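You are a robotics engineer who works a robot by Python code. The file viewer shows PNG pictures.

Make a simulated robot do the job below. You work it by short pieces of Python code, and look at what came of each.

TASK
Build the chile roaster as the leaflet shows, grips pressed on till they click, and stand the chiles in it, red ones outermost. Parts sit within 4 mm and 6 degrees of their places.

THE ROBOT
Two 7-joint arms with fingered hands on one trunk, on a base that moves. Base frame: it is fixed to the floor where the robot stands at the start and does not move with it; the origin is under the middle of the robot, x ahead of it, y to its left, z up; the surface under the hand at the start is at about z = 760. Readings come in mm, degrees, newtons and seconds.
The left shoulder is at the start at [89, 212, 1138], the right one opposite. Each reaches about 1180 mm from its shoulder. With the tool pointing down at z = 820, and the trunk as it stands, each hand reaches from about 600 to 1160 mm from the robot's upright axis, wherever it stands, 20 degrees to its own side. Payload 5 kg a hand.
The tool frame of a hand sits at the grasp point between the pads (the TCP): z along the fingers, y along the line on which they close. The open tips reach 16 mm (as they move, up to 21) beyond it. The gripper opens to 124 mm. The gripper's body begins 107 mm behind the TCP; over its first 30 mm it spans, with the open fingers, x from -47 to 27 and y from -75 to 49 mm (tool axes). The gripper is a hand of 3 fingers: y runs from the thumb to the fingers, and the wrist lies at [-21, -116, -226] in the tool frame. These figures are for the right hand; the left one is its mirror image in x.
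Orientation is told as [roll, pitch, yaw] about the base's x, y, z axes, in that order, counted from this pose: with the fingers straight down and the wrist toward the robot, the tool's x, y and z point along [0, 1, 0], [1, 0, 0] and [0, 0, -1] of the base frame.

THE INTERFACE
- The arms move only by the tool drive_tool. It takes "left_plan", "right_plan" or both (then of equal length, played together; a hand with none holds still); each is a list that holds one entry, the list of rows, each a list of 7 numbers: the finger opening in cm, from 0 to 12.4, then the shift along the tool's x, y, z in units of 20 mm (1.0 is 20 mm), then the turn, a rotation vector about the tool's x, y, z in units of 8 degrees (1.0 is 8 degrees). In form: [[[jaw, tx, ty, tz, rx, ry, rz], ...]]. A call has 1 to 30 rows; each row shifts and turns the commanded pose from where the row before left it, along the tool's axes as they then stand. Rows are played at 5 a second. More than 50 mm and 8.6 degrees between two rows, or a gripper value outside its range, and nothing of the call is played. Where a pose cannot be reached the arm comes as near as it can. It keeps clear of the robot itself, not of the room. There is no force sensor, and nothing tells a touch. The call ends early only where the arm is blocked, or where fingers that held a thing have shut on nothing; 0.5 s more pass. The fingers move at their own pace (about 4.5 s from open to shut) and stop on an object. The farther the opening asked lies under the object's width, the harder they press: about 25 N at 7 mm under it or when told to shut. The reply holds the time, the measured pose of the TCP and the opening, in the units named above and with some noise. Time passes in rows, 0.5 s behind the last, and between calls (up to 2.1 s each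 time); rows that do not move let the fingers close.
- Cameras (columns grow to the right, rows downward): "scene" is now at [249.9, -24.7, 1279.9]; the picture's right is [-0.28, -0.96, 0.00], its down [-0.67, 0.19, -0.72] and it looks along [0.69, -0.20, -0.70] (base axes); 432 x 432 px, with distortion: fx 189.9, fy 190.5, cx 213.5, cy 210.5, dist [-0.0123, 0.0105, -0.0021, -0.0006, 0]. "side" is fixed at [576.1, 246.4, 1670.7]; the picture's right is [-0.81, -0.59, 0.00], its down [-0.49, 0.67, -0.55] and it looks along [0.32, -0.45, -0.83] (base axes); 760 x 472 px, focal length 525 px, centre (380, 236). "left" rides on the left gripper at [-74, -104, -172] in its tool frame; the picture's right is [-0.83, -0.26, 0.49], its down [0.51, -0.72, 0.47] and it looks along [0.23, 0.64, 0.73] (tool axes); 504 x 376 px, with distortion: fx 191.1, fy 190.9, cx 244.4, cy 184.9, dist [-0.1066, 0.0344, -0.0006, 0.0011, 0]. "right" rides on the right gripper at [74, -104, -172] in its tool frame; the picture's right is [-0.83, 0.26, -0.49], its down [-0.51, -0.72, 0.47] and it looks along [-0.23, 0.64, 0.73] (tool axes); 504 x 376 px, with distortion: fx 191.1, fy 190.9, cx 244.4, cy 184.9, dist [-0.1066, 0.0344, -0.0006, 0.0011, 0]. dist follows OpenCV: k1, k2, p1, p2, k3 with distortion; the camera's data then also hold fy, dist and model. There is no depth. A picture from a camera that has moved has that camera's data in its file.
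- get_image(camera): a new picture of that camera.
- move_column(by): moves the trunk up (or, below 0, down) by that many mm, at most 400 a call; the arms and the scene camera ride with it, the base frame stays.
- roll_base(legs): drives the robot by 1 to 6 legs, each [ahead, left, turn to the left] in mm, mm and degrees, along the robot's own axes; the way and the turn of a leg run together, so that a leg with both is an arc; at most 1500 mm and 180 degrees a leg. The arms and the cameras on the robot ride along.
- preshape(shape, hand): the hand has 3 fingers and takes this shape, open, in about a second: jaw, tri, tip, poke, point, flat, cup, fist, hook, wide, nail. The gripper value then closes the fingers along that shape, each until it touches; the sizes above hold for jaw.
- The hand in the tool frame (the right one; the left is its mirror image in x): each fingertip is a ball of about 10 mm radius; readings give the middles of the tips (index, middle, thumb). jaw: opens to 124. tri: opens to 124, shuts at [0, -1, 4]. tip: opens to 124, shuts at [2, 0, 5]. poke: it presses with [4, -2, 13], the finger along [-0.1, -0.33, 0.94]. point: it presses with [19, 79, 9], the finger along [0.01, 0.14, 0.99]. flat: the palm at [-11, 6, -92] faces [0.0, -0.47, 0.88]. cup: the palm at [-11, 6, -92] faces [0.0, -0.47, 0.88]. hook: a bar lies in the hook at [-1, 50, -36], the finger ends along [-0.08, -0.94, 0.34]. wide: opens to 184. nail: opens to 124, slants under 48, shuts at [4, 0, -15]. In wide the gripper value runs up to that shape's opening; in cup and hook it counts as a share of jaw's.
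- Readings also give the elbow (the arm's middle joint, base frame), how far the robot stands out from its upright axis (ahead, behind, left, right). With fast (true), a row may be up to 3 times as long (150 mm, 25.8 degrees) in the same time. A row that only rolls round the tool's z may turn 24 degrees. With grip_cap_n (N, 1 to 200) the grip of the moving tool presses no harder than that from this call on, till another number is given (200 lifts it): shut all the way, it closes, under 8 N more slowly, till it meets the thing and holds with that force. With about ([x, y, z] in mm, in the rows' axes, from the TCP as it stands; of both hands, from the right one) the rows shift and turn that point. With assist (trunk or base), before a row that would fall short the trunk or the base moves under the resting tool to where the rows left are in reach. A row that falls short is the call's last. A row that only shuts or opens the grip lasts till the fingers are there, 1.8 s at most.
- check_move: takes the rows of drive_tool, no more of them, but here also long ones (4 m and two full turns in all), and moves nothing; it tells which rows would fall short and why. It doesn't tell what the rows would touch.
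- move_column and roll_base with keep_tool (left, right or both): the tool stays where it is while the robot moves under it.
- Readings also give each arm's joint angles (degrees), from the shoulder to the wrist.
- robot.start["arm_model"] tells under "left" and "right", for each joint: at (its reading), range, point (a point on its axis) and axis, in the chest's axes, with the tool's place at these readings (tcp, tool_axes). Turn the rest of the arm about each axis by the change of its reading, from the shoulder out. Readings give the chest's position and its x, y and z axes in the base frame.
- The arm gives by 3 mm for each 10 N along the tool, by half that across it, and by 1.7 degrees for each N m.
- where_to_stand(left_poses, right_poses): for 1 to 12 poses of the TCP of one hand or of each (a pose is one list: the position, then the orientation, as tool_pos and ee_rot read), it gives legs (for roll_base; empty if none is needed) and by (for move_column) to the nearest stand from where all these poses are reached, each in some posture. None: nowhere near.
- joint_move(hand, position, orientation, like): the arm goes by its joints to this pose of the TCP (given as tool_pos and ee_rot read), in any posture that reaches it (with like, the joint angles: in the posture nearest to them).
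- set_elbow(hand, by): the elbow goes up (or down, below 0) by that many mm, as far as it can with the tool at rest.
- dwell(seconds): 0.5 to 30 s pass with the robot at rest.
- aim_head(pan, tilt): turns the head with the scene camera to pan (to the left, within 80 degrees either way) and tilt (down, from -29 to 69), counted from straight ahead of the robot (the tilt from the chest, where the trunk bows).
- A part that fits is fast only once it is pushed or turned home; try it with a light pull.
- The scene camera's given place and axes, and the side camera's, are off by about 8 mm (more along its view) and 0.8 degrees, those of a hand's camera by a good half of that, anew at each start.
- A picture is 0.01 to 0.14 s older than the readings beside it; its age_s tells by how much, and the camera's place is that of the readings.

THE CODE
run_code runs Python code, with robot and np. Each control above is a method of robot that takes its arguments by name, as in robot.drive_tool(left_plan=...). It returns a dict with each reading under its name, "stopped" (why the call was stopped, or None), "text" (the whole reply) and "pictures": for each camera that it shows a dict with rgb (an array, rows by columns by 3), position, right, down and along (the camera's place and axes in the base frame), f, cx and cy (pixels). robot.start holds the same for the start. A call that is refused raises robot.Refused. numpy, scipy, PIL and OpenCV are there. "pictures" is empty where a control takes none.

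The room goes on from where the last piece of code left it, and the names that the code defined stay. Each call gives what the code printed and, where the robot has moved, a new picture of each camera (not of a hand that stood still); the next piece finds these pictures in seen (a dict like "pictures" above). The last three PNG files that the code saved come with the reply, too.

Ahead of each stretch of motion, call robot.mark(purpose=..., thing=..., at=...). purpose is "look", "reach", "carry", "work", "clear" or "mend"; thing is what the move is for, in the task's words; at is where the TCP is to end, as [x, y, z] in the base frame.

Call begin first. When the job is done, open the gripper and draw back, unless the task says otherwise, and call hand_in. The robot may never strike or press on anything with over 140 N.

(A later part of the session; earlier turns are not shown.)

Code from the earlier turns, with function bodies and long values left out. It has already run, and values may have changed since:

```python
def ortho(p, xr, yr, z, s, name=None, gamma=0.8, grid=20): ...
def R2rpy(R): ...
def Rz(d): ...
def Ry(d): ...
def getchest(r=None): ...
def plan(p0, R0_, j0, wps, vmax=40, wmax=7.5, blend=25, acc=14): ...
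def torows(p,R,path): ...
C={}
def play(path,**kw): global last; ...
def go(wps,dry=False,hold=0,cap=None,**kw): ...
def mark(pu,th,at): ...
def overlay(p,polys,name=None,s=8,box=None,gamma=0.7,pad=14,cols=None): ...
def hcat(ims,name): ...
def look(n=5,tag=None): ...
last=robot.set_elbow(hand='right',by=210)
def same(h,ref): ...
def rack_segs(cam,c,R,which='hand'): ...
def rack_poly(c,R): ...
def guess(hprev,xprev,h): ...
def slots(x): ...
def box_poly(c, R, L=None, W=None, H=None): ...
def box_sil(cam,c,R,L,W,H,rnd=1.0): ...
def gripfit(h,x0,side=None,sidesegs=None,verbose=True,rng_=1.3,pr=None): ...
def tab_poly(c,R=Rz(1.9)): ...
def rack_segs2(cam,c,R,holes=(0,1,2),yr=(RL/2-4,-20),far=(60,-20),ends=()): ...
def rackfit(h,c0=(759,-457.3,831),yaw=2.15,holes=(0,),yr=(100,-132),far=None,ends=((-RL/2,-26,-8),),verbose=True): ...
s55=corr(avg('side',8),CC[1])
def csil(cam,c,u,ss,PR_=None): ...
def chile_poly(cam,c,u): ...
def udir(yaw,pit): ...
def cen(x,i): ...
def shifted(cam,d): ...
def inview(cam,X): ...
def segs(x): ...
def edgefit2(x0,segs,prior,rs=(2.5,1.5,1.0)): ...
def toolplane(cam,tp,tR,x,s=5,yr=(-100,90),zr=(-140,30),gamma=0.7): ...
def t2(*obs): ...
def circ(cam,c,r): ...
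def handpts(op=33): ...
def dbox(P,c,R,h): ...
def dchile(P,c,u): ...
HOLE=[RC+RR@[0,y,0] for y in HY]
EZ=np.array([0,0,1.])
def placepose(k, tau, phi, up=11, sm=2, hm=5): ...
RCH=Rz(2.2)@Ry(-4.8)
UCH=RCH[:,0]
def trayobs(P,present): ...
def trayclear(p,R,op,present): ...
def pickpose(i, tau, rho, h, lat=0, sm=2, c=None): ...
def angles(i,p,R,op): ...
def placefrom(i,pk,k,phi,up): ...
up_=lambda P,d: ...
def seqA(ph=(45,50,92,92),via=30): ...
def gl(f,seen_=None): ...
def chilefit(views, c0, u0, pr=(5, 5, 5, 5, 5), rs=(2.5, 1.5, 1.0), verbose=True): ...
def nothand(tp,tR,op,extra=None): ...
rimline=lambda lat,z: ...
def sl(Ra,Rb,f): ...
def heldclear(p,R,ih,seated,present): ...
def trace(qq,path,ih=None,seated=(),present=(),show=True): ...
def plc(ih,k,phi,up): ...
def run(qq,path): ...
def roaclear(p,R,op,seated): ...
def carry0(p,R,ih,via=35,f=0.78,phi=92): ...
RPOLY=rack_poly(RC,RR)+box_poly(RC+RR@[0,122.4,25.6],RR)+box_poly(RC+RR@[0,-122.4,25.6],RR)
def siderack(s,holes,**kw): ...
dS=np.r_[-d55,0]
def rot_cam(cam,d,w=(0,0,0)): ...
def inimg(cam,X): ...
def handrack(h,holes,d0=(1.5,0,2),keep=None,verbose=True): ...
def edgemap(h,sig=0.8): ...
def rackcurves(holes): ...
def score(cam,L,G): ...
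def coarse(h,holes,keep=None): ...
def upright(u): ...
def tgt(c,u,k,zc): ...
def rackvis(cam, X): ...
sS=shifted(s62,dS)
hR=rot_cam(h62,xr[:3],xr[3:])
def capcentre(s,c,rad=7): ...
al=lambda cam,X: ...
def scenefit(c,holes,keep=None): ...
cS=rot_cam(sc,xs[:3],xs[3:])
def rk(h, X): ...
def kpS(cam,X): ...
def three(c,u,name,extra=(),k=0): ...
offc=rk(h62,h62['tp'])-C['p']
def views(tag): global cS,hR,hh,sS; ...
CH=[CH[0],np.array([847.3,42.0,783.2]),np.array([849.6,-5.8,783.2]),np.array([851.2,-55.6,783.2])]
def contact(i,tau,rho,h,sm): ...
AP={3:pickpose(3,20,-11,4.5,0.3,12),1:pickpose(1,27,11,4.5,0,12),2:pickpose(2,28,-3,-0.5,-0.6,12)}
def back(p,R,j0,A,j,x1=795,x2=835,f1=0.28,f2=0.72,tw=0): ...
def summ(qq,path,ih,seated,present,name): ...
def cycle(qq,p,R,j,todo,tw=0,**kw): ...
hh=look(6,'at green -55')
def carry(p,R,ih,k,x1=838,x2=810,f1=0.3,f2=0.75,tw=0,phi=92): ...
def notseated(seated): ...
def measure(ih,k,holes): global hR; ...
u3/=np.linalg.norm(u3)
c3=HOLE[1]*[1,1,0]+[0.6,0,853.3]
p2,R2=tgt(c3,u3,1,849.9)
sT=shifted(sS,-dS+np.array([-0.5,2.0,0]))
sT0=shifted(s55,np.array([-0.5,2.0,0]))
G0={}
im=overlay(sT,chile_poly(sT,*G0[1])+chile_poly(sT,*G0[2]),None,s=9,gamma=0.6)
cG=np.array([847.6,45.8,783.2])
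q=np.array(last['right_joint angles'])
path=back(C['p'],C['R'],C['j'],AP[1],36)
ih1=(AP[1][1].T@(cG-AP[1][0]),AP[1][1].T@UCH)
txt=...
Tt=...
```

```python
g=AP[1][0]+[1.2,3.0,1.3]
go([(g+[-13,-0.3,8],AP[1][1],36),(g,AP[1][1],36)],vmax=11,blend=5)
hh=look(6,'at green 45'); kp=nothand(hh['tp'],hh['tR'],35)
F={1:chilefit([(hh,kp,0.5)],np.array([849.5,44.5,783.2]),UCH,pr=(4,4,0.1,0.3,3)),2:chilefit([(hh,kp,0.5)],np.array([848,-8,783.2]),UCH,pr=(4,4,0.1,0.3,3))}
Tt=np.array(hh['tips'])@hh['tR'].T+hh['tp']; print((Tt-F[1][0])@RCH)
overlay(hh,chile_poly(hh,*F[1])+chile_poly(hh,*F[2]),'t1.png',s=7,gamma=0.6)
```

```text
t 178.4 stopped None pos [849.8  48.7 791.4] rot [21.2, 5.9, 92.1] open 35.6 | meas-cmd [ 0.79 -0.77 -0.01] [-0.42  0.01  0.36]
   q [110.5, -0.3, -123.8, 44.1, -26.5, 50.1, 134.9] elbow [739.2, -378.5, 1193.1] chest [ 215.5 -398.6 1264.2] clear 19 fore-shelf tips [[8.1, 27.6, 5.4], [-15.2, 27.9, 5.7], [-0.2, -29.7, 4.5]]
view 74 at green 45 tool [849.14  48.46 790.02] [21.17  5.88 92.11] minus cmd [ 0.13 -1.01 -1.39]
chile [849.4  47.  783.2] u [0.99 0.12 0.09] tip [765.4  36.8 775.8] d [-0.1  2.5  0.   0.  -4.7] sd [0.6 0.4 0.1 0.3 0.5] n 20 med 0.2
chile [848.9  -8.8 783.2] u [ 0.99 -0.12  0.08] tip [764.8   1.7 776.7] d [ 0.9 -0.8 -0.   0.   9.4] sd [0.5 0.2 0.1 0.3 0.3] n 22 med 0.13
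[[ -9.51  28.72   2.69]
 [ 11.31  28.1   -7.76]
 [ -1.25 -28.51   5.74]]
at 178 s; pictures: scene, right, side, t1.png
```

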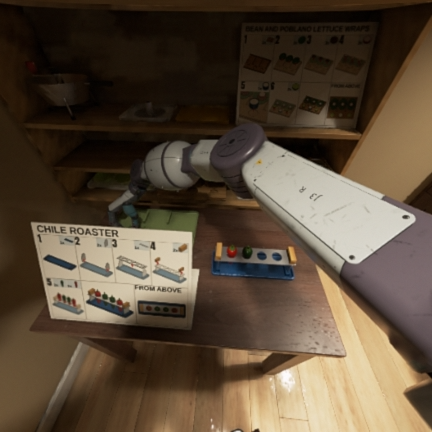

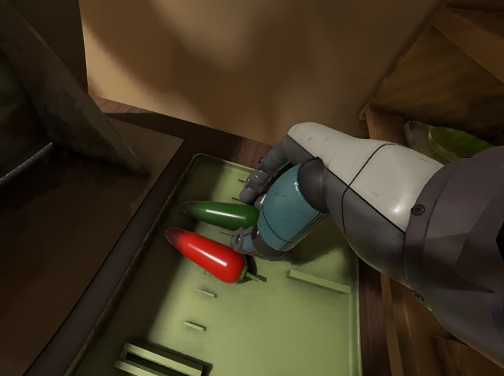

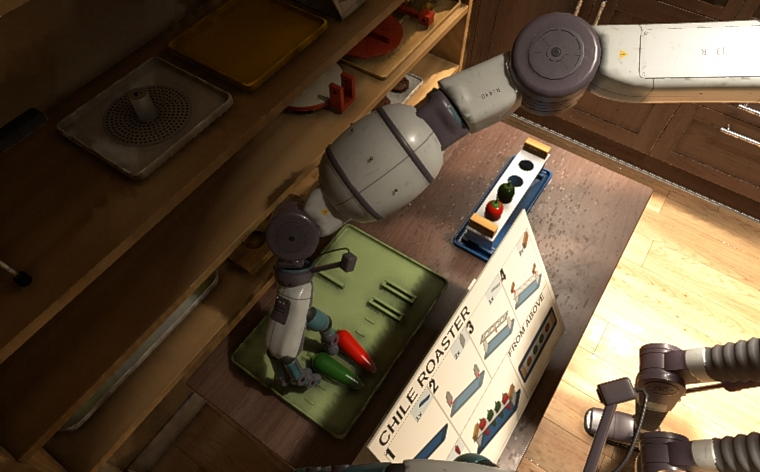

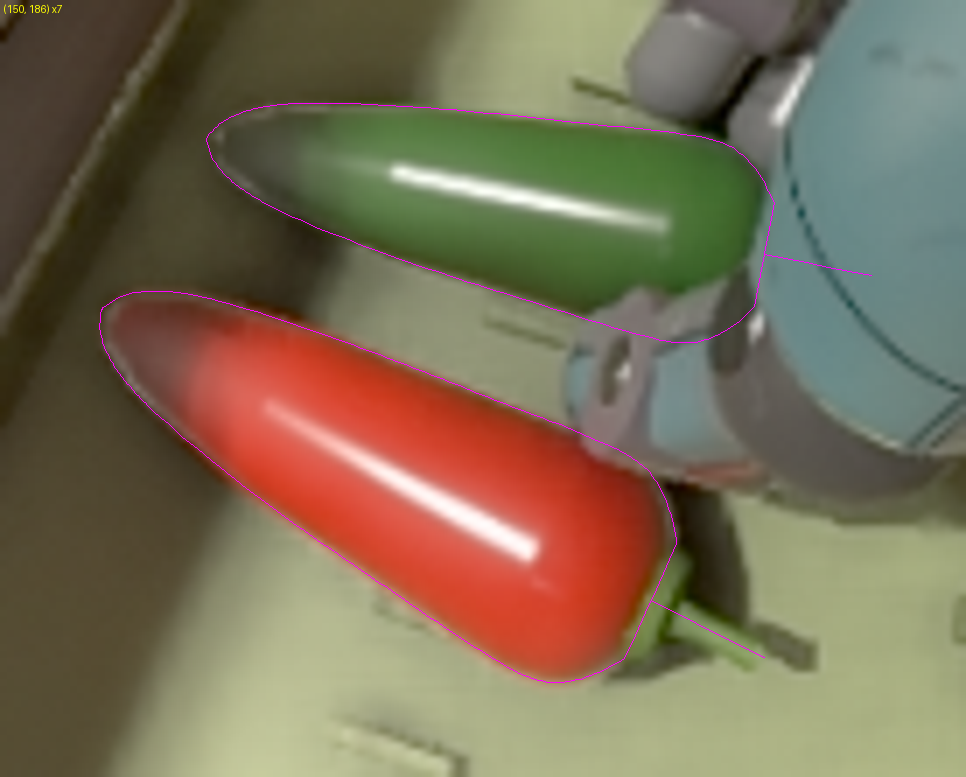

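```python
g2_=C['p']+[1.2,-0.3,0.3]; Rg_=Rz(3)@C['R']
play([(C['p']+[0.6,0,0.2],Rz(1.8)@C['R'],32),(g2_,Rg_,0),(g2_,Rg_,0)],grip_cap_n=7)
h75=look(6,'green2 gripped'); kp=nothand(h75['tp'],h75['tR'],29)
c_,u_=chilefit([(h75,kp,0.5)],F[1][0],F[1][1],pr=(4,4,0.1,0.3,3))
Tt=np.array(h75['tips'])@h75['tR'].T+h75['tp']; print((Tt-c_)@Rz(np.degrees(u_[1])-2.2)@RCH)
ih75=(h75['tR'].T@(c_-h75['tp']),h75['tR'].T@u_); print(ih75)
if last['right_opening']>22:
    mark('carry','green chile',plc(ih75,2,92,0)[0])
    go([(C['p']+[-2,1,16],C['R'],0)],vmax=8)
    views('green2 lifted'); h76=hh; kp=nothand(h76['tp'],h76['tR'],28); sT=shifted(sS,-dS+np.array([0.5,1.5,0]))
    c76,u76=chilefit([(h76,kp,0.5),(sT,kp,0.4)],h76['tp']+h76['tR']@ih75[0],h76['tR']@ih75[1],pr=(1.5,1.5,1.5,5,5))
    ih76=(h76['tR'].T@(c76-h76['tp']),h76['tR'].T@u76); print(ih76)
    hcat([overlay(h,chile_poly(h,h['tp']+h['tR']@ih75[0],h['tR']@ih75[1]),None,s=6,box=(170,165,280,265),gamma=0.6) for h in (h75,h76)]+[overlay(sT,chile_poly(sT,c76,u76),None,s=7,gamma=0.5)],'t1.png')
```

```text
t 179.5 stopped None pos [850.4  47.4 789.6] rot [21.1, 5.8, 94.6] open 30.8 | meas-cmd [ 0.19 -1.77 -2.11] [-0.31 -0.1  -0.13]
   q [109.7, -1.2, -123.1, 41.4, -26.6, 53.1, 132.2] elbow [733.7, -377.2, 1186.9] chest [ 215.4 -398.9 1264.2] clear 14 fore-shelf tips [[8.2, 24.0, 4.4], [-14.8, 25.0, 3.9], [0.3, -24.9, 2.3]]
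view 75 green2 gripped tool [850.64  47.5  789.66] [21.08  5.83 94.6 ] minus cmd [ 0.43 -1.67 -2.05]
chile [850.5  47.4 783.2] u [0.97 0.2  0.09] tip [767.7  30.  775.6] d [ 1.1  0.4  0.   0.  -4.9] sd [0.8 0.5 0.1 0.3 0.7] n 16 med 0.13
[[ -5.84  24.82   3.37]
 [ 14.92  22.35  -6.27]
 [ -3.47 -24.54   7.27]]
(array([-2.22,  0.54,  6.04]), array([-0.89,  0.12, -0.45]))
t 180.6 stopped None pos [849.1  47.9 805.3] rot [21.1, 5.8, 94.6] open 28.5 | meas-cmd [ 0.89 -2.27 -2.41] [-0.31 -0.1  -0.13]
   q [111.2, -0.6, -123.1, 43.3, -26.7, 52.8, 133.3] elbow [741.1, -377.4, 1195.5] chest [ 215.5 -398.9 1264.2] clear 14 fore-shelf tips [[8.7, 23.5, 4.9], [-15.1, 23.6, 5.3], [0.1, -24.8, 3.9]]
view 76 green2 lifted tool [848.99  48.43 805.01] [21.1   5.75 94.61] minus cmd [ 0.78 -1.74 -2.69]
chile [848.6  49.4 797. ] u [0.97 0.23 0.09] tip [766.2  29.7 789.6] d [-0.3  1.1 -1.6 -0.1 -1.6] sd [0.5 0.4 0.8 0.9 0.4] n 35 med 0.4
(array([-2.54,  1.84,  7.45]), array([-0.88,  0.14, -0.45]))
at 181 s; pictures: scene, right, side, t1.png
```

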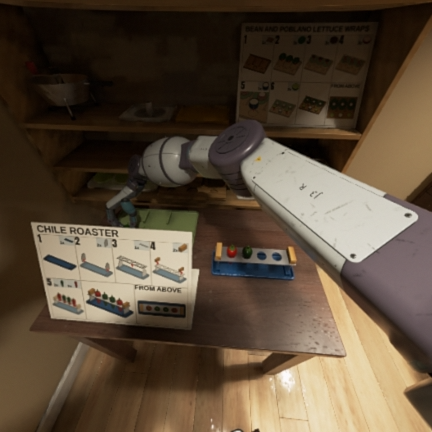

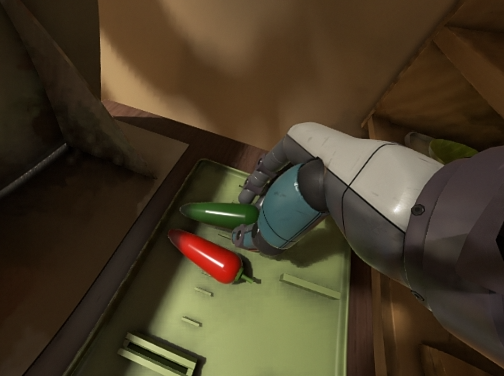

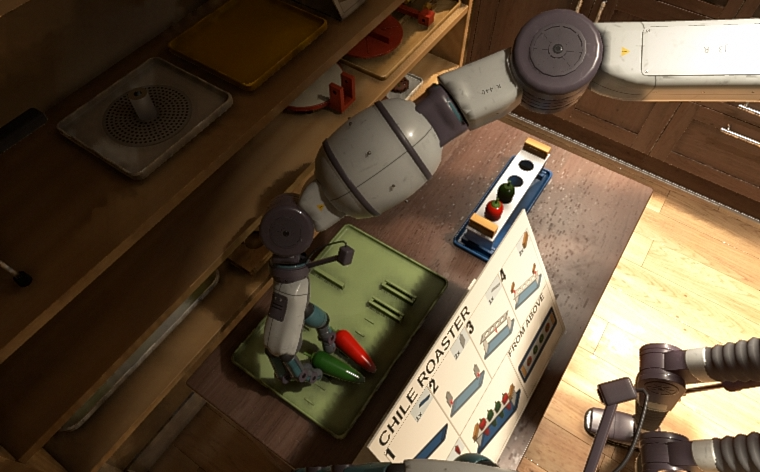

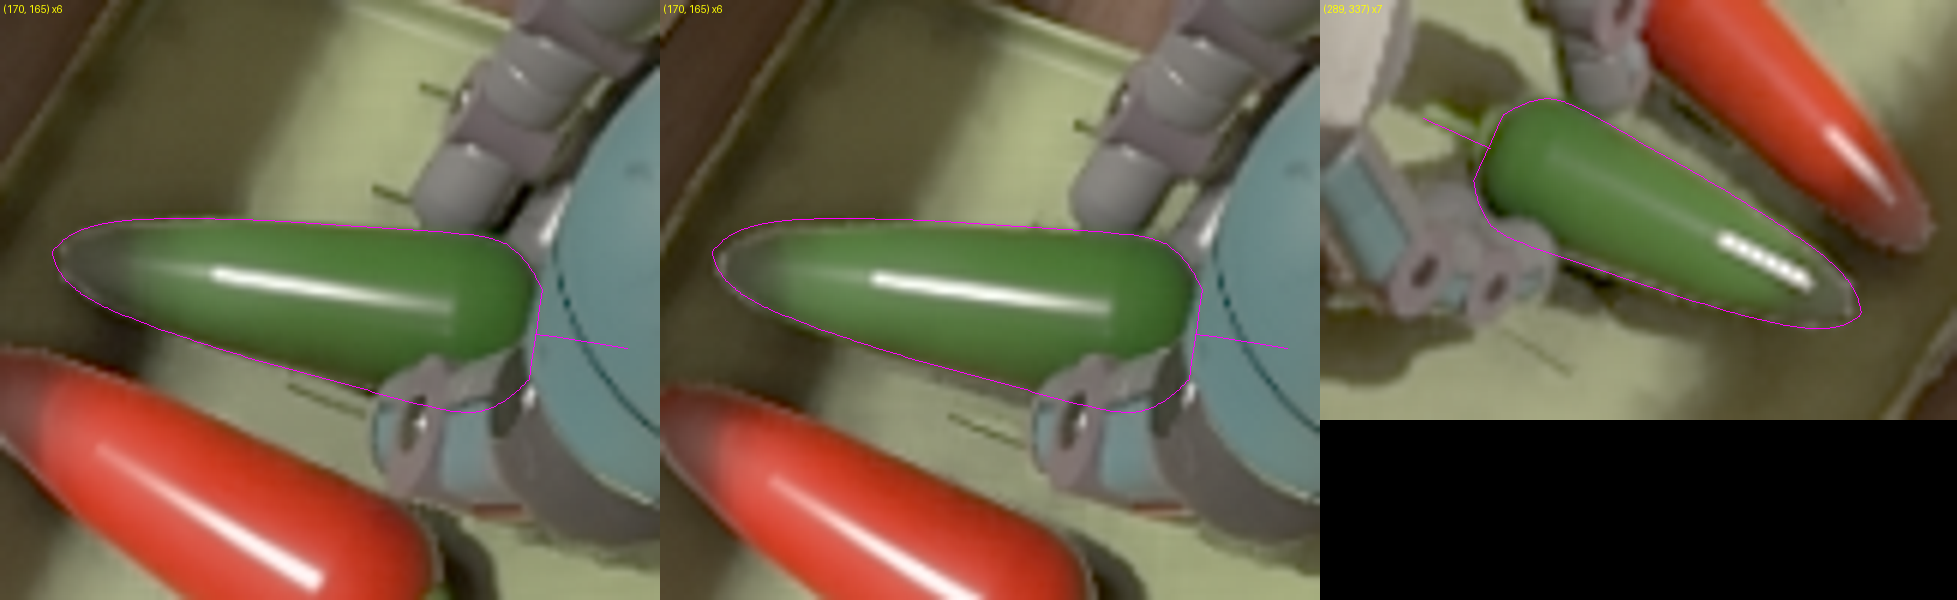

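```python
for phi in (84,88,92,96,100,104):
    p_,R_=plc(ih76,2,phi,0); print(phi,p_.round(1),R2rpy(R_).round(1),roaclear(p_,R_,30,[0,1])[:5])
cp,cR=getchest(); q=np.array(last['right_joint angles'])
for x1 in (838,825):
    path=carry(C['p'],C['R'],ih76,2,x1=x1); q1=summ(q,path,ih76,[0,1],[2],'carry')
trace(q,path,ih76,[0,1],[2])
```

```text
84 [ 760.8 -490.9  852.8] [-63.   -8.3 169.8] [(1.1, 'thumb-gripR'), (5.8, 'index-rack'), (6.5, 'thumb-rack'), (14.7, 'palm-gripR'), (17.2, 'index-gripR')]
88 [ 761.3 -490.8  852.8] [-63.   -8.3 173.8] [(4.9, 'thumb-gripR'), (5.8, 'index-rack'), (6.5, 'thumb-rack'), (13.3, 'palm-gripR'), (14.2, 'index-gripR')]
92 [ 761.9 -490.7  852.8] [-63.   -8.3 177.8] [(5.8, 'index-rack'), (6.5, 'thumb-rack'), (9.4, 'thumb-gripR'), (12.3, 'index-gripR'), (12.9, 'palm-gripR')]
96 [ 762.4 -490.6  852.8] [ -63.    -8.3 -178.2] [(5.8, 'index-rack'), (6.5, 'thumb-rack'), (10.9, 'index-gripR'), (12.9, 'palm-gripR'), (14.2, 'thumb-gripR')]
100 [ 762.9 -490.4  852.8] [ -63.    -8.3 -174.2] [(5.8, 'index-rack'), (6.5, 'thumb-rack'), (10.2, 'index-gripR'), (12.9, 'palm-gripR'), (19.4, 'thumb-gripR')]
104 [ 763.5 -490.2  852.8] [ -63.    -8.3 -170.2] [(5.8, 'index-rack'), (6.5, 'thumb-rack'), (9.7, 'index-gripR'), (12.9, 'palm-gripR'), (24.8, 'thumb-gripR')]
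carry 21 rows [ 95.  79. -93. 104. -22.  76.   5.] el 1209 mg 23 err 0.1 dq 9 q6min 38 15 fore-shelf (60.9, 'index-ch1') (12, 'gripL') fore 145
carry 21 rows [ 95.  79. -93. 104. -22.  76.   5.] el 1209 mg 23 err 0.1 dq 9 q6min 37 15 fore-shelf (60.9, 'index-ch1') (12, 'gripL') fore 145
[848.  49. 816.] [ 112.    0. -123.   45.  -27.   52.  133.] 0.1 el 1205 15 fore-shelf (30.2, 'middle-table') fore 203 (15.2, 'thumb-ch2') (21, 'rib1+1')
[848.  45. 837.] [ 114.    2. -122.   49.  -27.   51.  133.] 0.0 el 1223 17 fore-shelf (51.8, 'middle-table') fore 218 (30.7, 'thumb-ch2') (32, 'ch2')
[845.  24. 858.] [ 117.    7. -121.   58.  -28.   47.  130.] 0.1 el 1247 25 fore-shelf (74.6, 'middle-table') fore 229 (45.2, 'thumb-ch2') (37, 'ch2')
[840.  -8. 870.] [ 119.   13. -120.   67.  -29.   43.  125.] 0.1 el 1263 36 fore-shelf (89.3, 'middle-table') fore 227 (55.6, 'middle-ch2') (44, 'ch2')
[835. -41. 882.] [ 120.   19. -119.   75.  -31.   40.  120.] 0.0 el 1272 45 fore-shelf (103.5, 'thumb-table') fore 221 (67.1, 'middle-ch2') (64, 'ch2')
[831. -73. 894.] [ 120.   25. -117.   82.  -33.   38.  115.] 0.0 el 1275 55 fore-shelf (114.3, 'thumb-table') fore 214 (88.7, 'middle-ch2') (70, 'holder')
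[ 826. -105.  906.] [ 120.   30. -116.   88.  -34.   37.  109.] 0.0 el 1274 63 fore-shelf (124.8, 'thumb-table') fore 206 (108.3, 'thumb-holder') (80, 'holder')
[ 823. -139.  913.] [ 119.   36. -113.   92.  -35.   37.  102.] 0.0 el 1266 68 fore-shelf (131.4, 'thumb-table') fore 198 (123.4, 'index-holder') (93, 'floor')
[ 822. -173.  920.] [ 118.   42. -111.   96.  -36.   38.   95.] 0.0 el 1255 72 fore-shelf (135.8, 'thumb-gripL') fore 193 (133.6, 'thumb-floor') (94, 'floor')
[ 820. -208.  926.] [ 116.   47. -108.   99.  -36.   40.   88.] 0.0 el 1244 75 fore-shelf (115.2, 'thumb-gripL') fore 191 (139.3, 'thumb-floor') (84, 'gripL')
[ 818. -242.  932.] [ 114.   52. -105.  101.  -35.   43.   80.] 0.0 el 1233 77 fore-shelf (97.6, 'thumb-gripL') fore 190 (145.2, 'thumb-floor') (52, 'gripL')
[ 816. -276.  938.] [ 111.   57. -102.  103.  -34.   46.   72.] 0.0 el 1224 78 fore-shelf (85.4, 'thumb-gripL') fore 188 (151.3, 'thumb-floor') (22, 'gripL')
[ 814. -310.  945.] [ 109.   61. -100.  104.  -32.   50.   63.] 0.0 el 1218 78 fore-shelf (82.9, 'index-gripL') fore 186 (157.5, 'thumb-floor') (12, 'gripL')
[ 813. -344.  951.] [107.  65. -97. 105. -30.  54.  55.] 0.0 el 1214 78 fore-shelf (73.5, 'index-ch0') fore 185 (164.0, 'thumb-floor') (17, 's0')
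[ 811. -378.  957.] [105.  69. -96. 105. -28.  58.  46.] 0.0 el 1213 77 fore-shelf (66.2, 'index-ch0') fore 183 (170.6, 'thumb-floor') (23, 's0')
[ 806. -409.  959.] [103.  72. -94. 105. -26.  63.  37.] 0.0 el 1211 78 fore-shelf (68.4, 'index-ch0') fore 177 (173.1, 'thumb-floor') (20, 's1')
[ 800. -437.  958.] [101.  74. -93. 104. -24.  67.  28.] 0.0 el 1210 79 fore-shelf (60.9, 'index-ch1') fore 171 (172.7, 'thumb-floor') (18, 's1')
[ 794. -464.  956.] [ 99.  76. -93. 103. -22.  72.  19.] 0.0 el 1211 79 fore-shelf (63.0, 'index-ch1') fore 170 (172.4, 'thumb-floor') (27, 's1')
[ 784. -488.  952.] [ 97.  78. -92. 103. -22.  76.  10.] 0.0 el 1211 83 fore-shelf (70.4, 'index-ch1') fore 167 (166.0, 'cam-floor') (33, 'rack')
[ 768. -491.  941.] [ 96.  79. -93. 104. -22.  76.   6.] 0.0 el 1209 96 fore-shelf (66.8, 'index-ch1') fore 152 (151.8, 'cam-floor') (23, 'rack')
[ 762. -491.  937.] [ 95.  79. -93. 104. -22.  76.   5.] 0.1 el 1209 102 fore-shelf (65.7, 'index-ch1') fore 145 (146.0, 'cam-floor') (19, 'rack')
at 181 s; pictures: none, as the robot has not moved
```

```python
def carry(p,R,ih,k,x1=832,x2=815,f1=0.3,f2=0.75,phi=92):
    H=plc(ih,k,phi,84)
    return plan(p,R,0,[(p*[1,1,0]+[-3,-6,852],sl(R,H[1],0.03),0),(np.array([x1,p[1]*0.6-140,920.]),sl(R,H[1],f1),0),(np.array([x2,H[0][1]*0.75-25,968.]),sl(R,H[1],f2),0),(H[0]+[26,0,20],sl(R,H[1],0.97),0),(H[0],H[1],0)],vmax=36,wmax=7.2,blend=24)
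path=carry(C['p'],C['R'],ih76,2,phi=95); q1=summ(q,path,ih76,[0,1],[2],'carry')
txt=robot.check_move(right_plan=[torows(C['p'],C['R'],path+[(*plc(ih76,2,95,0),0)])])['text']; print(txt)
if txt.startswith('every') and min(heldclear(p,R,ih76,[0,1],[2])[0] for p,R,j in path)>=18:
    play(path)
    Tt=views('green above hole 3'); h77=hh
    c77,u77=measure(ih76,2,(2,3))
```

```text
carry 21 rows [ 96.  77. -93. 103. -23.  79.   5.] el 1206 mg 23 err 0.1 dq 9 q6min 39 16 fore-shelf (66.4, 'index-ch1') (19, 'rack') fore 147
every row is in reach
right fingertips at the last pose, as now bent (base frame): [[739.0, -492.0, 847.0], [742.0, -481.0, 868.0], [788.0, -488.0, 848.0]]
t 185.2 stopped None pos [ 763.4 -491.5  937.7] rot [-63.0, -8.3, -179.2] open 28.4 | meas-cmd [ 1.13 -0.86  0.85] [0.04 0.02 0.  ]
   q [93.0, 77.5, -90.0, 102.6, -23.0, 79.4, 5.1] elbow [602.2, -967.1, 1201.1] chest [ 215.6 -399.  1264.5] clear 90 fore-shelf tips [[8.7, 23.5, 4.9], [-15.1, 23.6, 5.3], [0.1, -24.8, 3.9]]
view 77 green above hole 3 tool [ 763.28 -491.88  937.08] [ -63.01   -8.34 -179.18] minus cmd [ 1.01 -1.23  0.23]
(np.float64(16.40905478988504), np.float64(0.0), np.float64(1.0), np.float64(3.0)) [-1.47  1.46  2.53 -0.01 -0.02 -0.25] 19.002804524789674
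chile [ 762.  -485.1  941.5] u [ 0.01 -0.03  1.  ] tip [ 760.7 -482.6  856.5] d [ 1.4 -3.   2.8 -1.   1.5] sd [0.5 0.9 0.6 0.6 0.9] n 55 med 0.66
hole [ 760.18 -482.88  831.  ] off [ 1.85 -2.23] tilt [ 0.88 -1.66]
at 185 s; pictures: scene, right, side, t1.png
```

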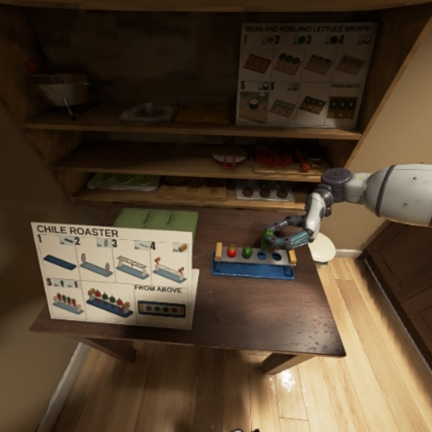

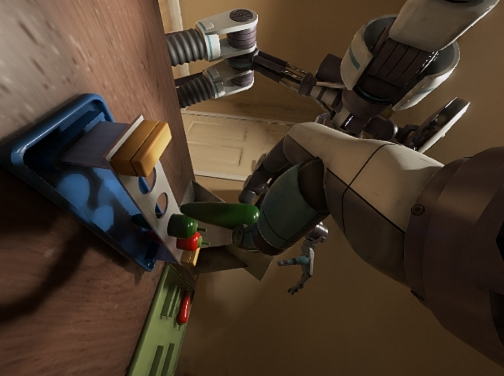

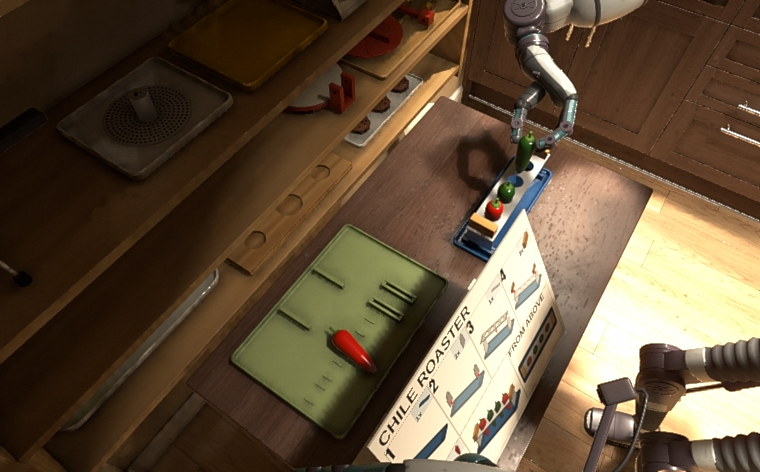

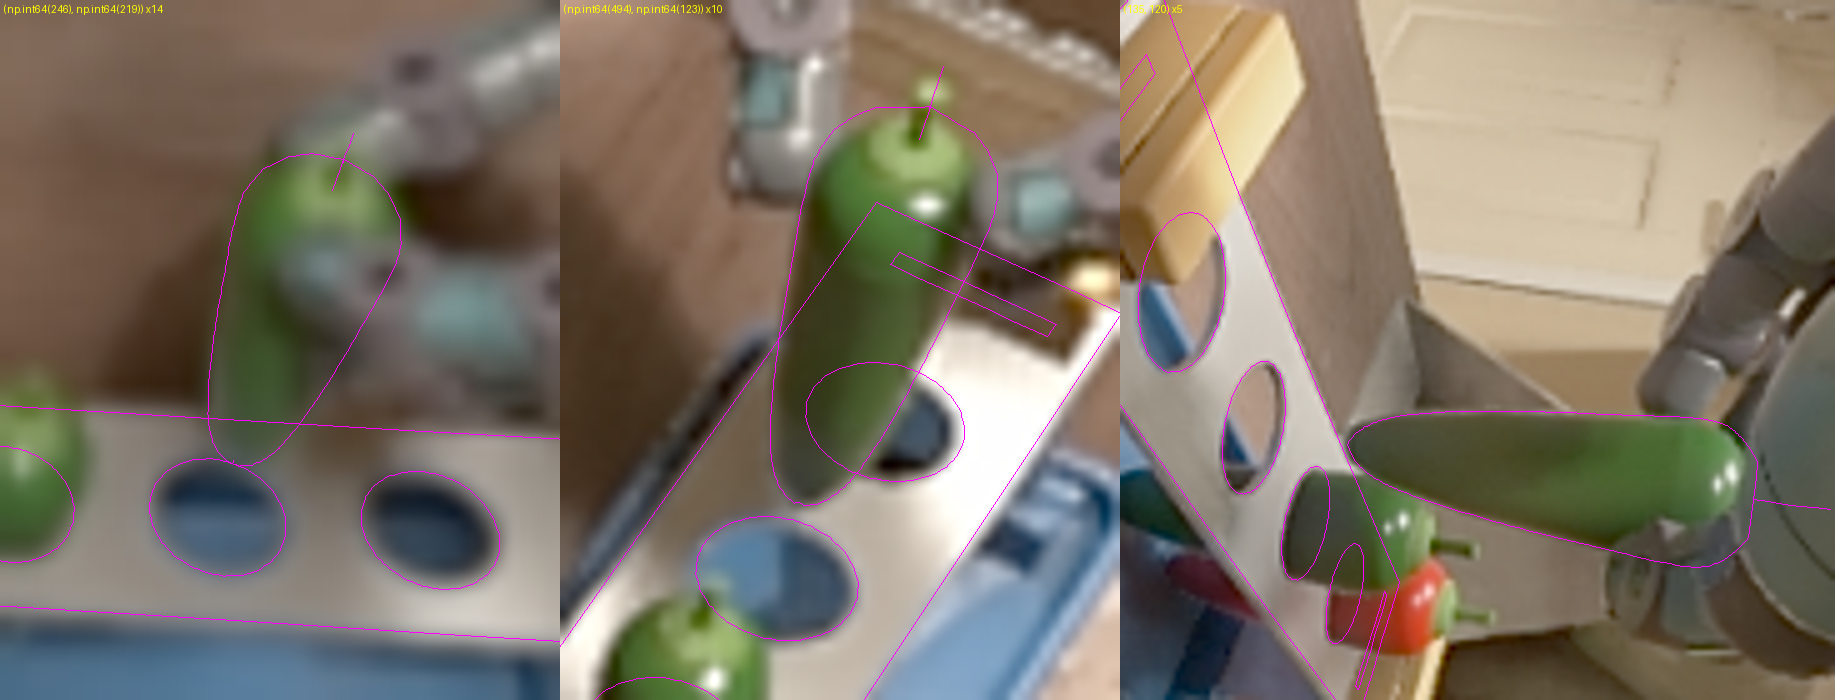

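```python
u77=np.array([0.014,-0.02,1]); u77/=np.linalg.norm(u77); c77=c77+[0.8,0,0]
p1,R1=tgt(c77,u77,2,925); p2,R2=tgt(c77,u77,2,857.5)
print(p2,roaclear(p2+offc,R2,30,[0,1])[:5])
go([(p1,R1,0),(p2,R2,0)],vmax=18,blend=8)
Tt=views('green in hole 3'); print(Tt)
three(HOLE[2]*[1,1,0]+[0,0,854],EZ,'t1.png',k=2)
overlay(hR,chile_poly(hR,HOLE[2]*[1,1,0]+[0,0,854],EZ)+sum([chile_poly(hR,HOLE[k]*[1,1,0]+[0,0,850.3],EZ) for k in (0,1)],[])+RPOLY,'t2.png',s=7,box=(150,110,300,270),gamma=0.5)
```

```text
[ 759.68 -488.51  852.96] [(6.2, 'index-rack'), (7.5, 'thumb-rack'), (14.3, 'index-gripR'), (14.3, 'thumb-gripR'), (15.0, 'palm-gripR')]
t 186.8 stopped None pos [ 760.9 -490.7  851.8] rot [-61.5, -7.5, -179.4] open 28.9 | meas-cmd [ 1.22 -2.19 -1.16] [-0.29  0.    0.  ]
   q [88.8, 73.5, -93.6, 97.9, -25.5, 76.5, -1.3] elbow [617.4, -950.6, 1178.2] chest [ 215.4 -398.9 1264.8] clear 64 cam-table tips [[8.7, 23.5, 4.9], [-15.3, 22.6, 3.5], [1.0, -23.6, 3.0]]
view 78 green in hole 3 tool [ 761.32 -490.55  851.71] [ -61.47   -7.48 -179.32] minus cmd [ 1.64 -2.04 -1.25]
[[ 735.66 -488.51  846.79]
 [ 739.26 -478.25  868.25]
 [ 783.34 -486.16  848.39]]
at 187 s; pictures: scene, right, side, t1.png, t2.png
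```

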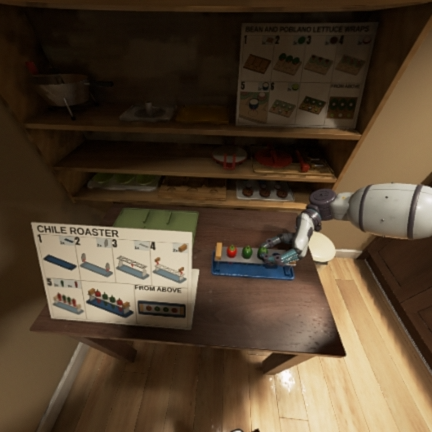

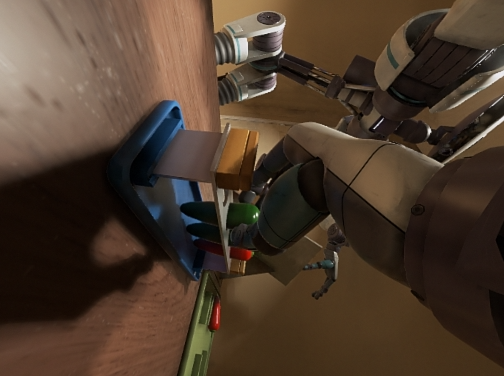

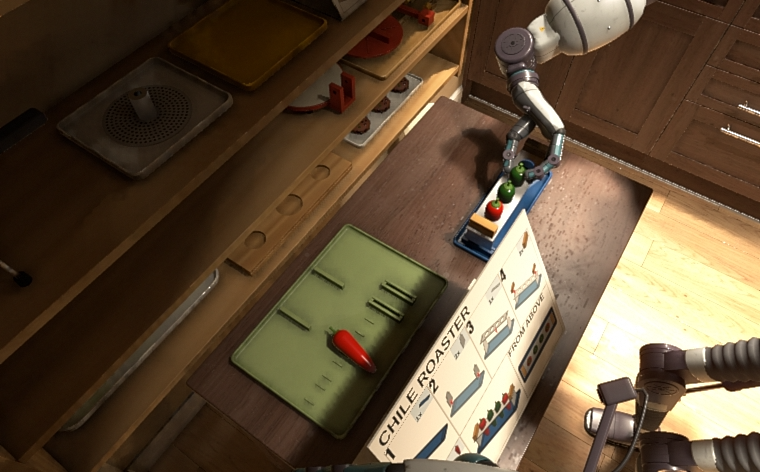

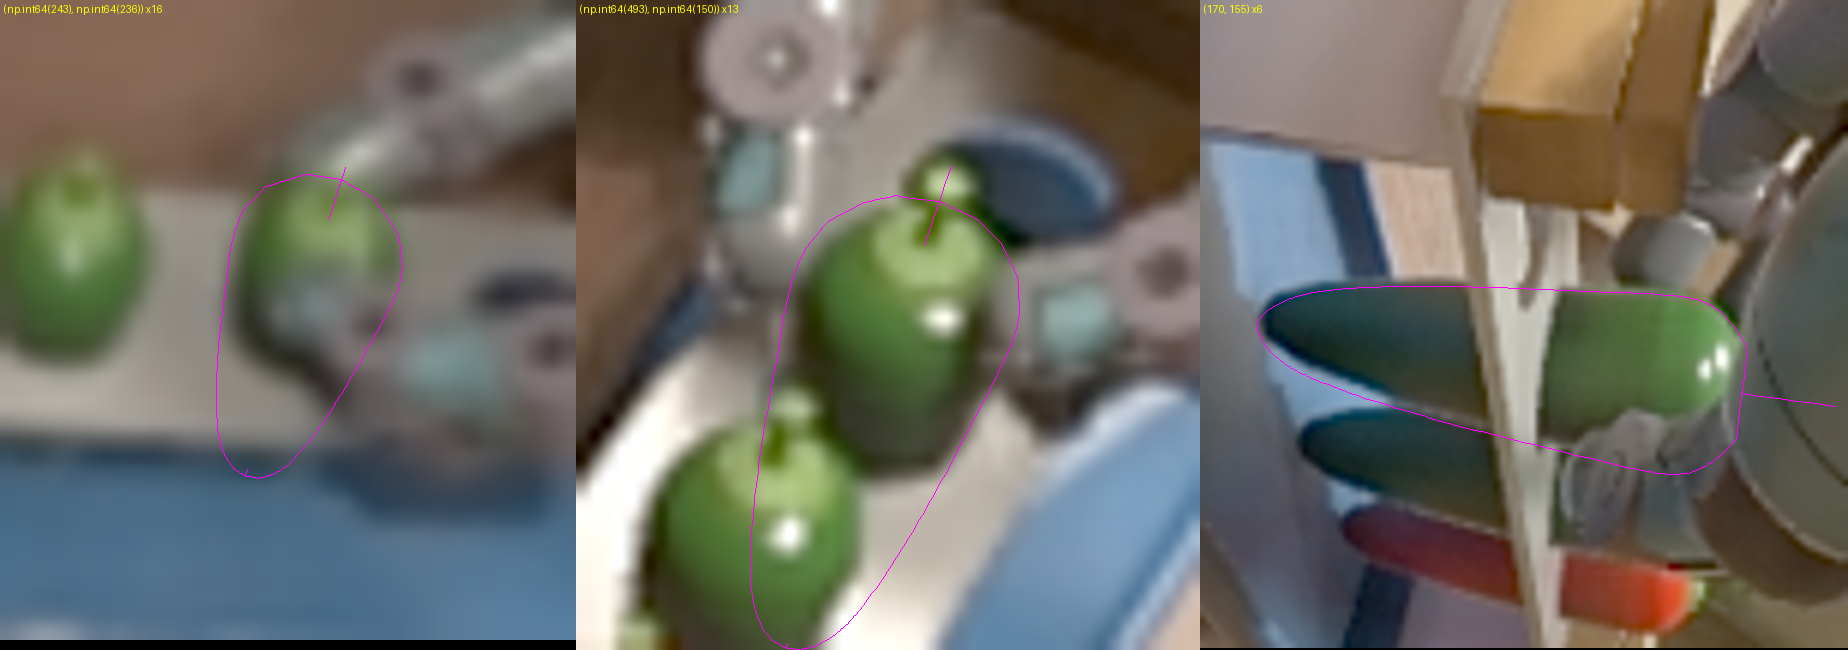

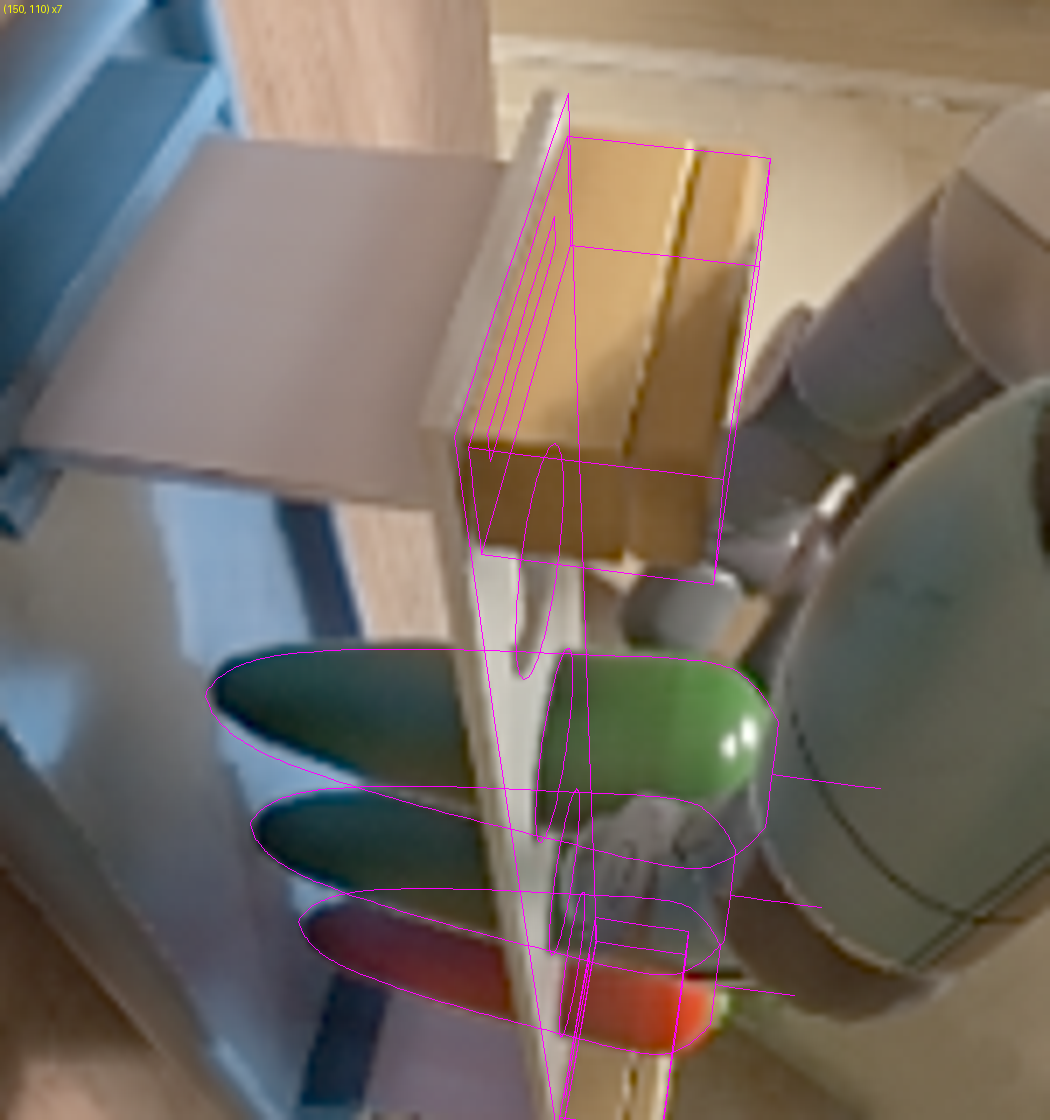

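```python
p2=C['p']+[0.7,0.3,-3.7]; R2=C['R']
go([(p2,R2,0)],vmax=4)
mark('clear','green chile',p2+[0,-4,58])
play([(p2,R2,34),(p2,R2,42)])
Tt=views('green2 stood'); print(Tt)
three(HOLE[2]*[1,1,0]+[0,0,850.3],EZ,'t1.png',k=2)
sT=shifted(sS,-dS+np.array([0.5,1.5,0]))
ortho(sT,(745,890),(-50,50),783,6,'t2.png',0.7,10)
```

```text
t 187.3 stopped None pos [ 762.1 -489.5  850. ] rot [-61.5, -7.5, -179.4] open 28.9 | meas-cmd [ 1.72 -1.29  0.74] [-0.29  0.    0.  ]
   q [88.6, 73.2, -93.6, 97.6, -25.6, 76.5, -1.5] elbow [617.7, -946.0, 1174.5] chest [ 215.3 -398.9 1264.8] clear 62 cam-table tips [[8.7, 23.5, 4.9], [-15.3, 22.6, 3.5], [1.0, -23.6, 3.0]]
t 188.9 stopped None pos [ 762.  -489.6  850. ] rot [-61.4, -7.6, -179.4] open 39.2 | meas-cmd [ 1.62 -1.39  0.74] [-0.39  0.1   0.02]
   q [88.6, 73.3, -93.7, 97.6, -25.6, 76.4, -1.5] elbow [619.1, -948.8, 1172.9] chest [ 215.3 -398.9 1264.8] clear 62 cam-table tips [[8.6, 30.3, 4.9], [-15.6, 31.0, 3.9], [1.2, -31.3, 4.3]]
view 79 green2 stood tool [ 762.4  -489.93  849.58] [ -61.45   -7.54 -179.34] minus cmd [ 2.02 -1.72  0.32]
[[ 730.   -487.89  845.65]
 [ 732.03 -477.19  867.29]
 [ 791.94 -484.46  844.46]]
at 189 s; pictures: scene, right, side, t1.png, t2.png
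```

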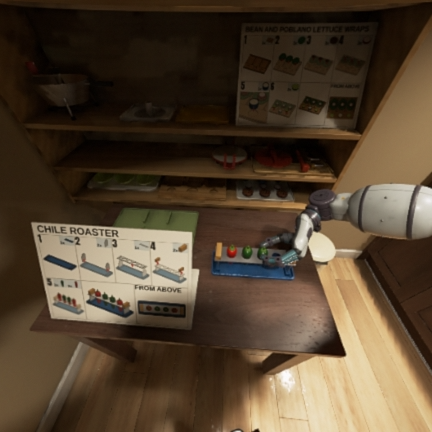

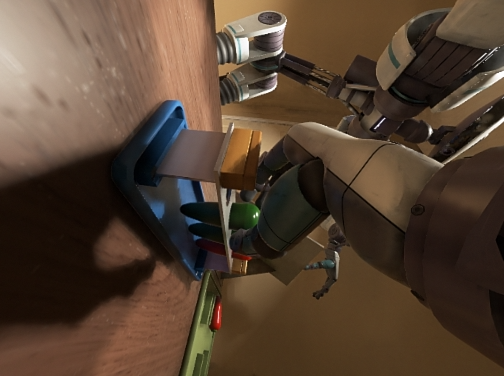

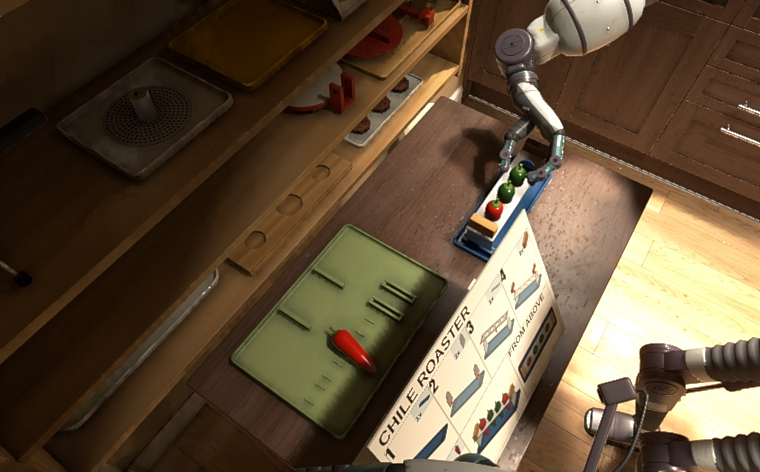

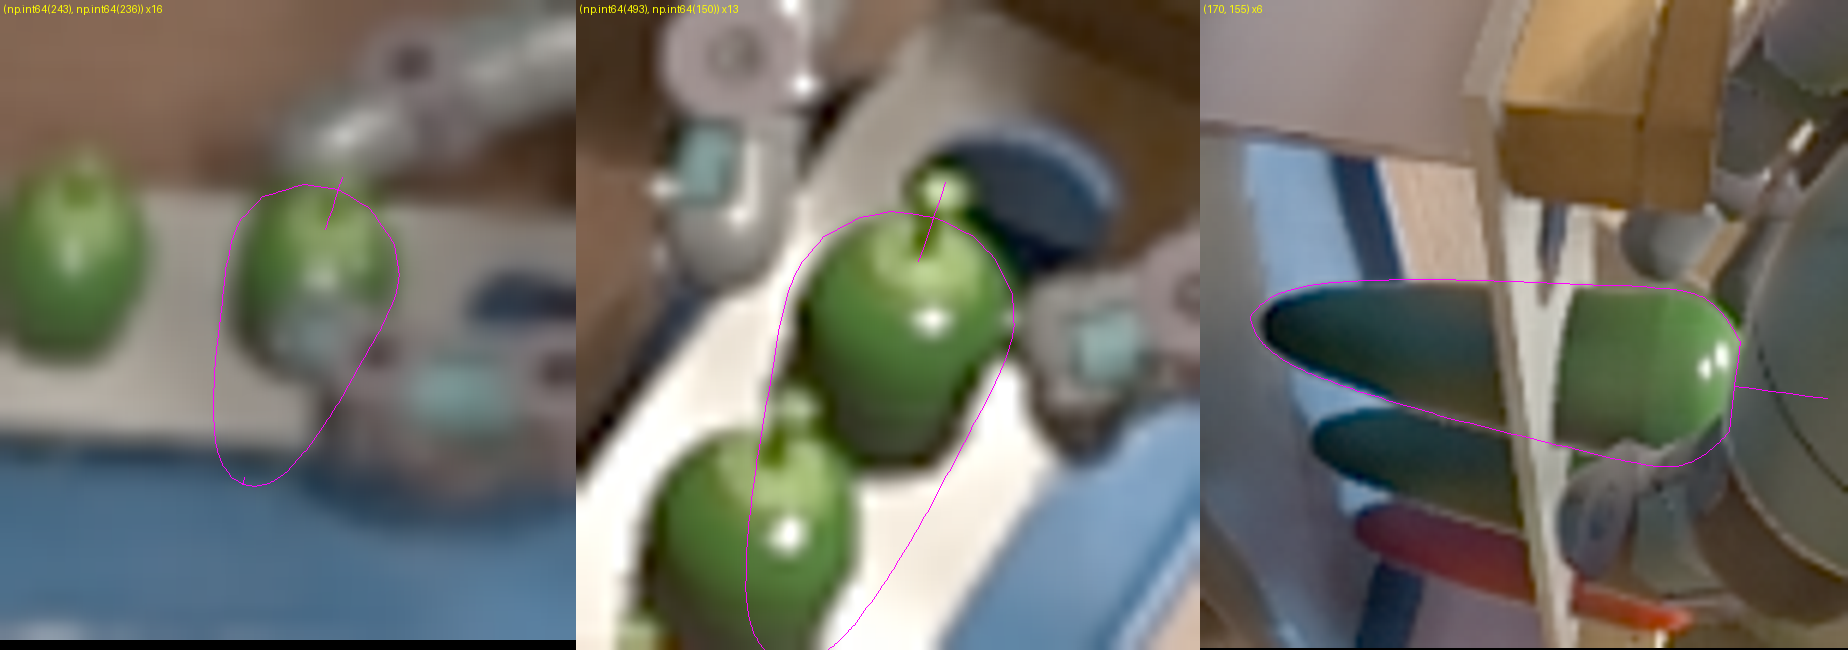

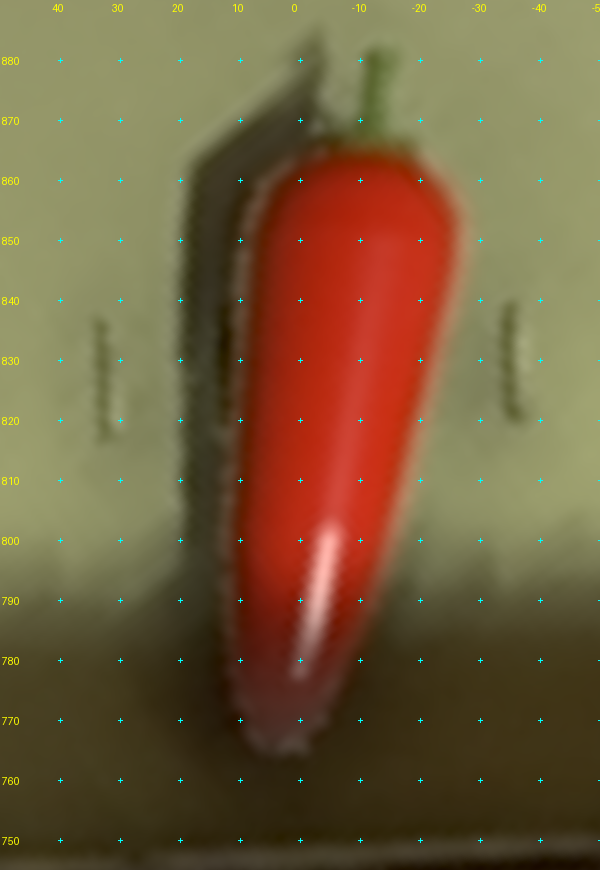

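```python
RCH_old=RCH.copy(); CH[2]=np.array([849,-8.8,783.2])
RCH=Rz(-10)@Ry(-4.8); AP[2]=pickpose(2,31,-3,0.5,-0.6,13); RCH=Rz(-8)@Ry(-4.8); UCH=RCH[:,0]
print(trayclear(*AP[2],41,[2])[:6],angles(2,*AP[2],31))
ih2=(AP[2][1].T@(CH[2]-AP[2][0]),AP[2][1].T@UCH); print(ih2)
for phi in (88,92,96,100):
    p_,R_=plc(ih2,3,phi,0); print(phi,p_.round(1),R2rpy(R_).round(1),roaclear(p_,R_,30,[0,1,2])[:5])
cp,cR=getchest(); q=np.array(last['right_joint angles'])
def back(p,R,j0,A,j,x1=800,x2=832,f1=0.28,f2=0.72):
    return plan(p,R,j0,[(p+[0,-2,62],R,j0),(np.array([x1,p[1]*0.5-140,942.]),sl(R,A[1],f1),j),(np.array([x2,(A[0][1]-55)*0.4-140,905.]),sl(R,A[1],f2),j),(A[0]+[0,-18,72],sl(R,A[1],0.97),j),(A[0]+[0,0,28],A[1],j)],vmax=40,wmax=7.8,blend=22)
path=back(C['p'],C['R'],C['j'],AP[2],42)
q1=summ(q,path,None,[0,1,2],[2],'back')
print([roaclear(p+offc,R,40,[0,1,2])[0] for p,R,j in path[:7]])
cpath=carry(AP[2][0]+[0,0,16],AP[2][1],ih2,3,phi=94); summ(q1,cpath,ih2,[0,1,2],[],'carry')
txt=robot.check_move(right_plan=[torows(C['p'],C['R'],path+[(*AP[2],35)]+cpath[3::4]+[(*plc(ih2,3,94,0),0)])])['text']; print(txt)
```

```text
[(1.0, 'middle-floor'), (2.9, 'thumb-rib3+1'), (4.1, 'thumb-ch2'), (4.2, 'index-ch2'), (6.5, 'middle-ch2'), (6.9, 'thumb-floor')] (array([-7.1, 13.9, -1. ]), array([ 12., -17.,   1.]))
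(array([-0.43,  0.6 ,  4.33]), array([-0.86,  0.03, -0.51]))
88 [ 762.6 -539.   853.8] [-59.1  -2.  176.8] [(2.6, 'thumb-gripR'), (3.9, 'index-rack'), (8.1, 'index-gripR'), (10.0, 'thumb-rack'), (22.1, 'middle-ch2')]
92 [ 762.9 -539.   853.8] [ -59.1   -2.  -179.2] [(3.9, 'index-rack'), (5.0, 'index-gripR'), (5.1, 'thumb-gripR'), (10.0, 'thumb-rack'), (20.9, 'index-plateR')]
96 [ 763.1 -538.9  853.8] [ -59.1   -2.  -175.2] [(2.0, 'index-gripR'), (3.9, 'index-rack'), (7.9, 'thumb-gripR'), (10.0, 'thumb-rack'), (19.4, 'index-plateR')]
100 [ 763.4 -538.8  853.8] [ -59.1   -2.  -171.2] [(-0.9, 'index-gripR'), (3.9, 'index-rack'), (10.0, 'thumb-rack'), (10.7, 'thumb-gripR'), (18.2, 'index-plateR')]
back 21 rows [ 114.   15. -122.   66.  -20.   33.  136.] el 1221 mg 25 err 0.1 dq 9 q6min 31 29 fore-shelf (31.0, 'index-ch1')  fore 95
[(3.3, 'thumb-ch2'), (10.3, 'thumb-ch2'), (23.0, 'index-ch2'), (31.2, 'index-ch2'), (31.0, 'index-ch1'), (42.1, 'index-ch1'), (48.0, 'index-ch0')]
carry 21 rows [ 98.  82. -93. 104. -29.  82.   3.] el 1222 mg 25 err 0.1 dq 9 q6min 32 29 fore-shelf (63.6, 'index-ch2') (16, 's0') fore 160
every row is in reach
right fingertips at the last pose, as now bent (base frame): [[734.0, -542.0, 845.0], [735.0, -531.0, 867.0], [795.0, -535.0, 852.0]]
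at 189 s; pictures: scene, side
```

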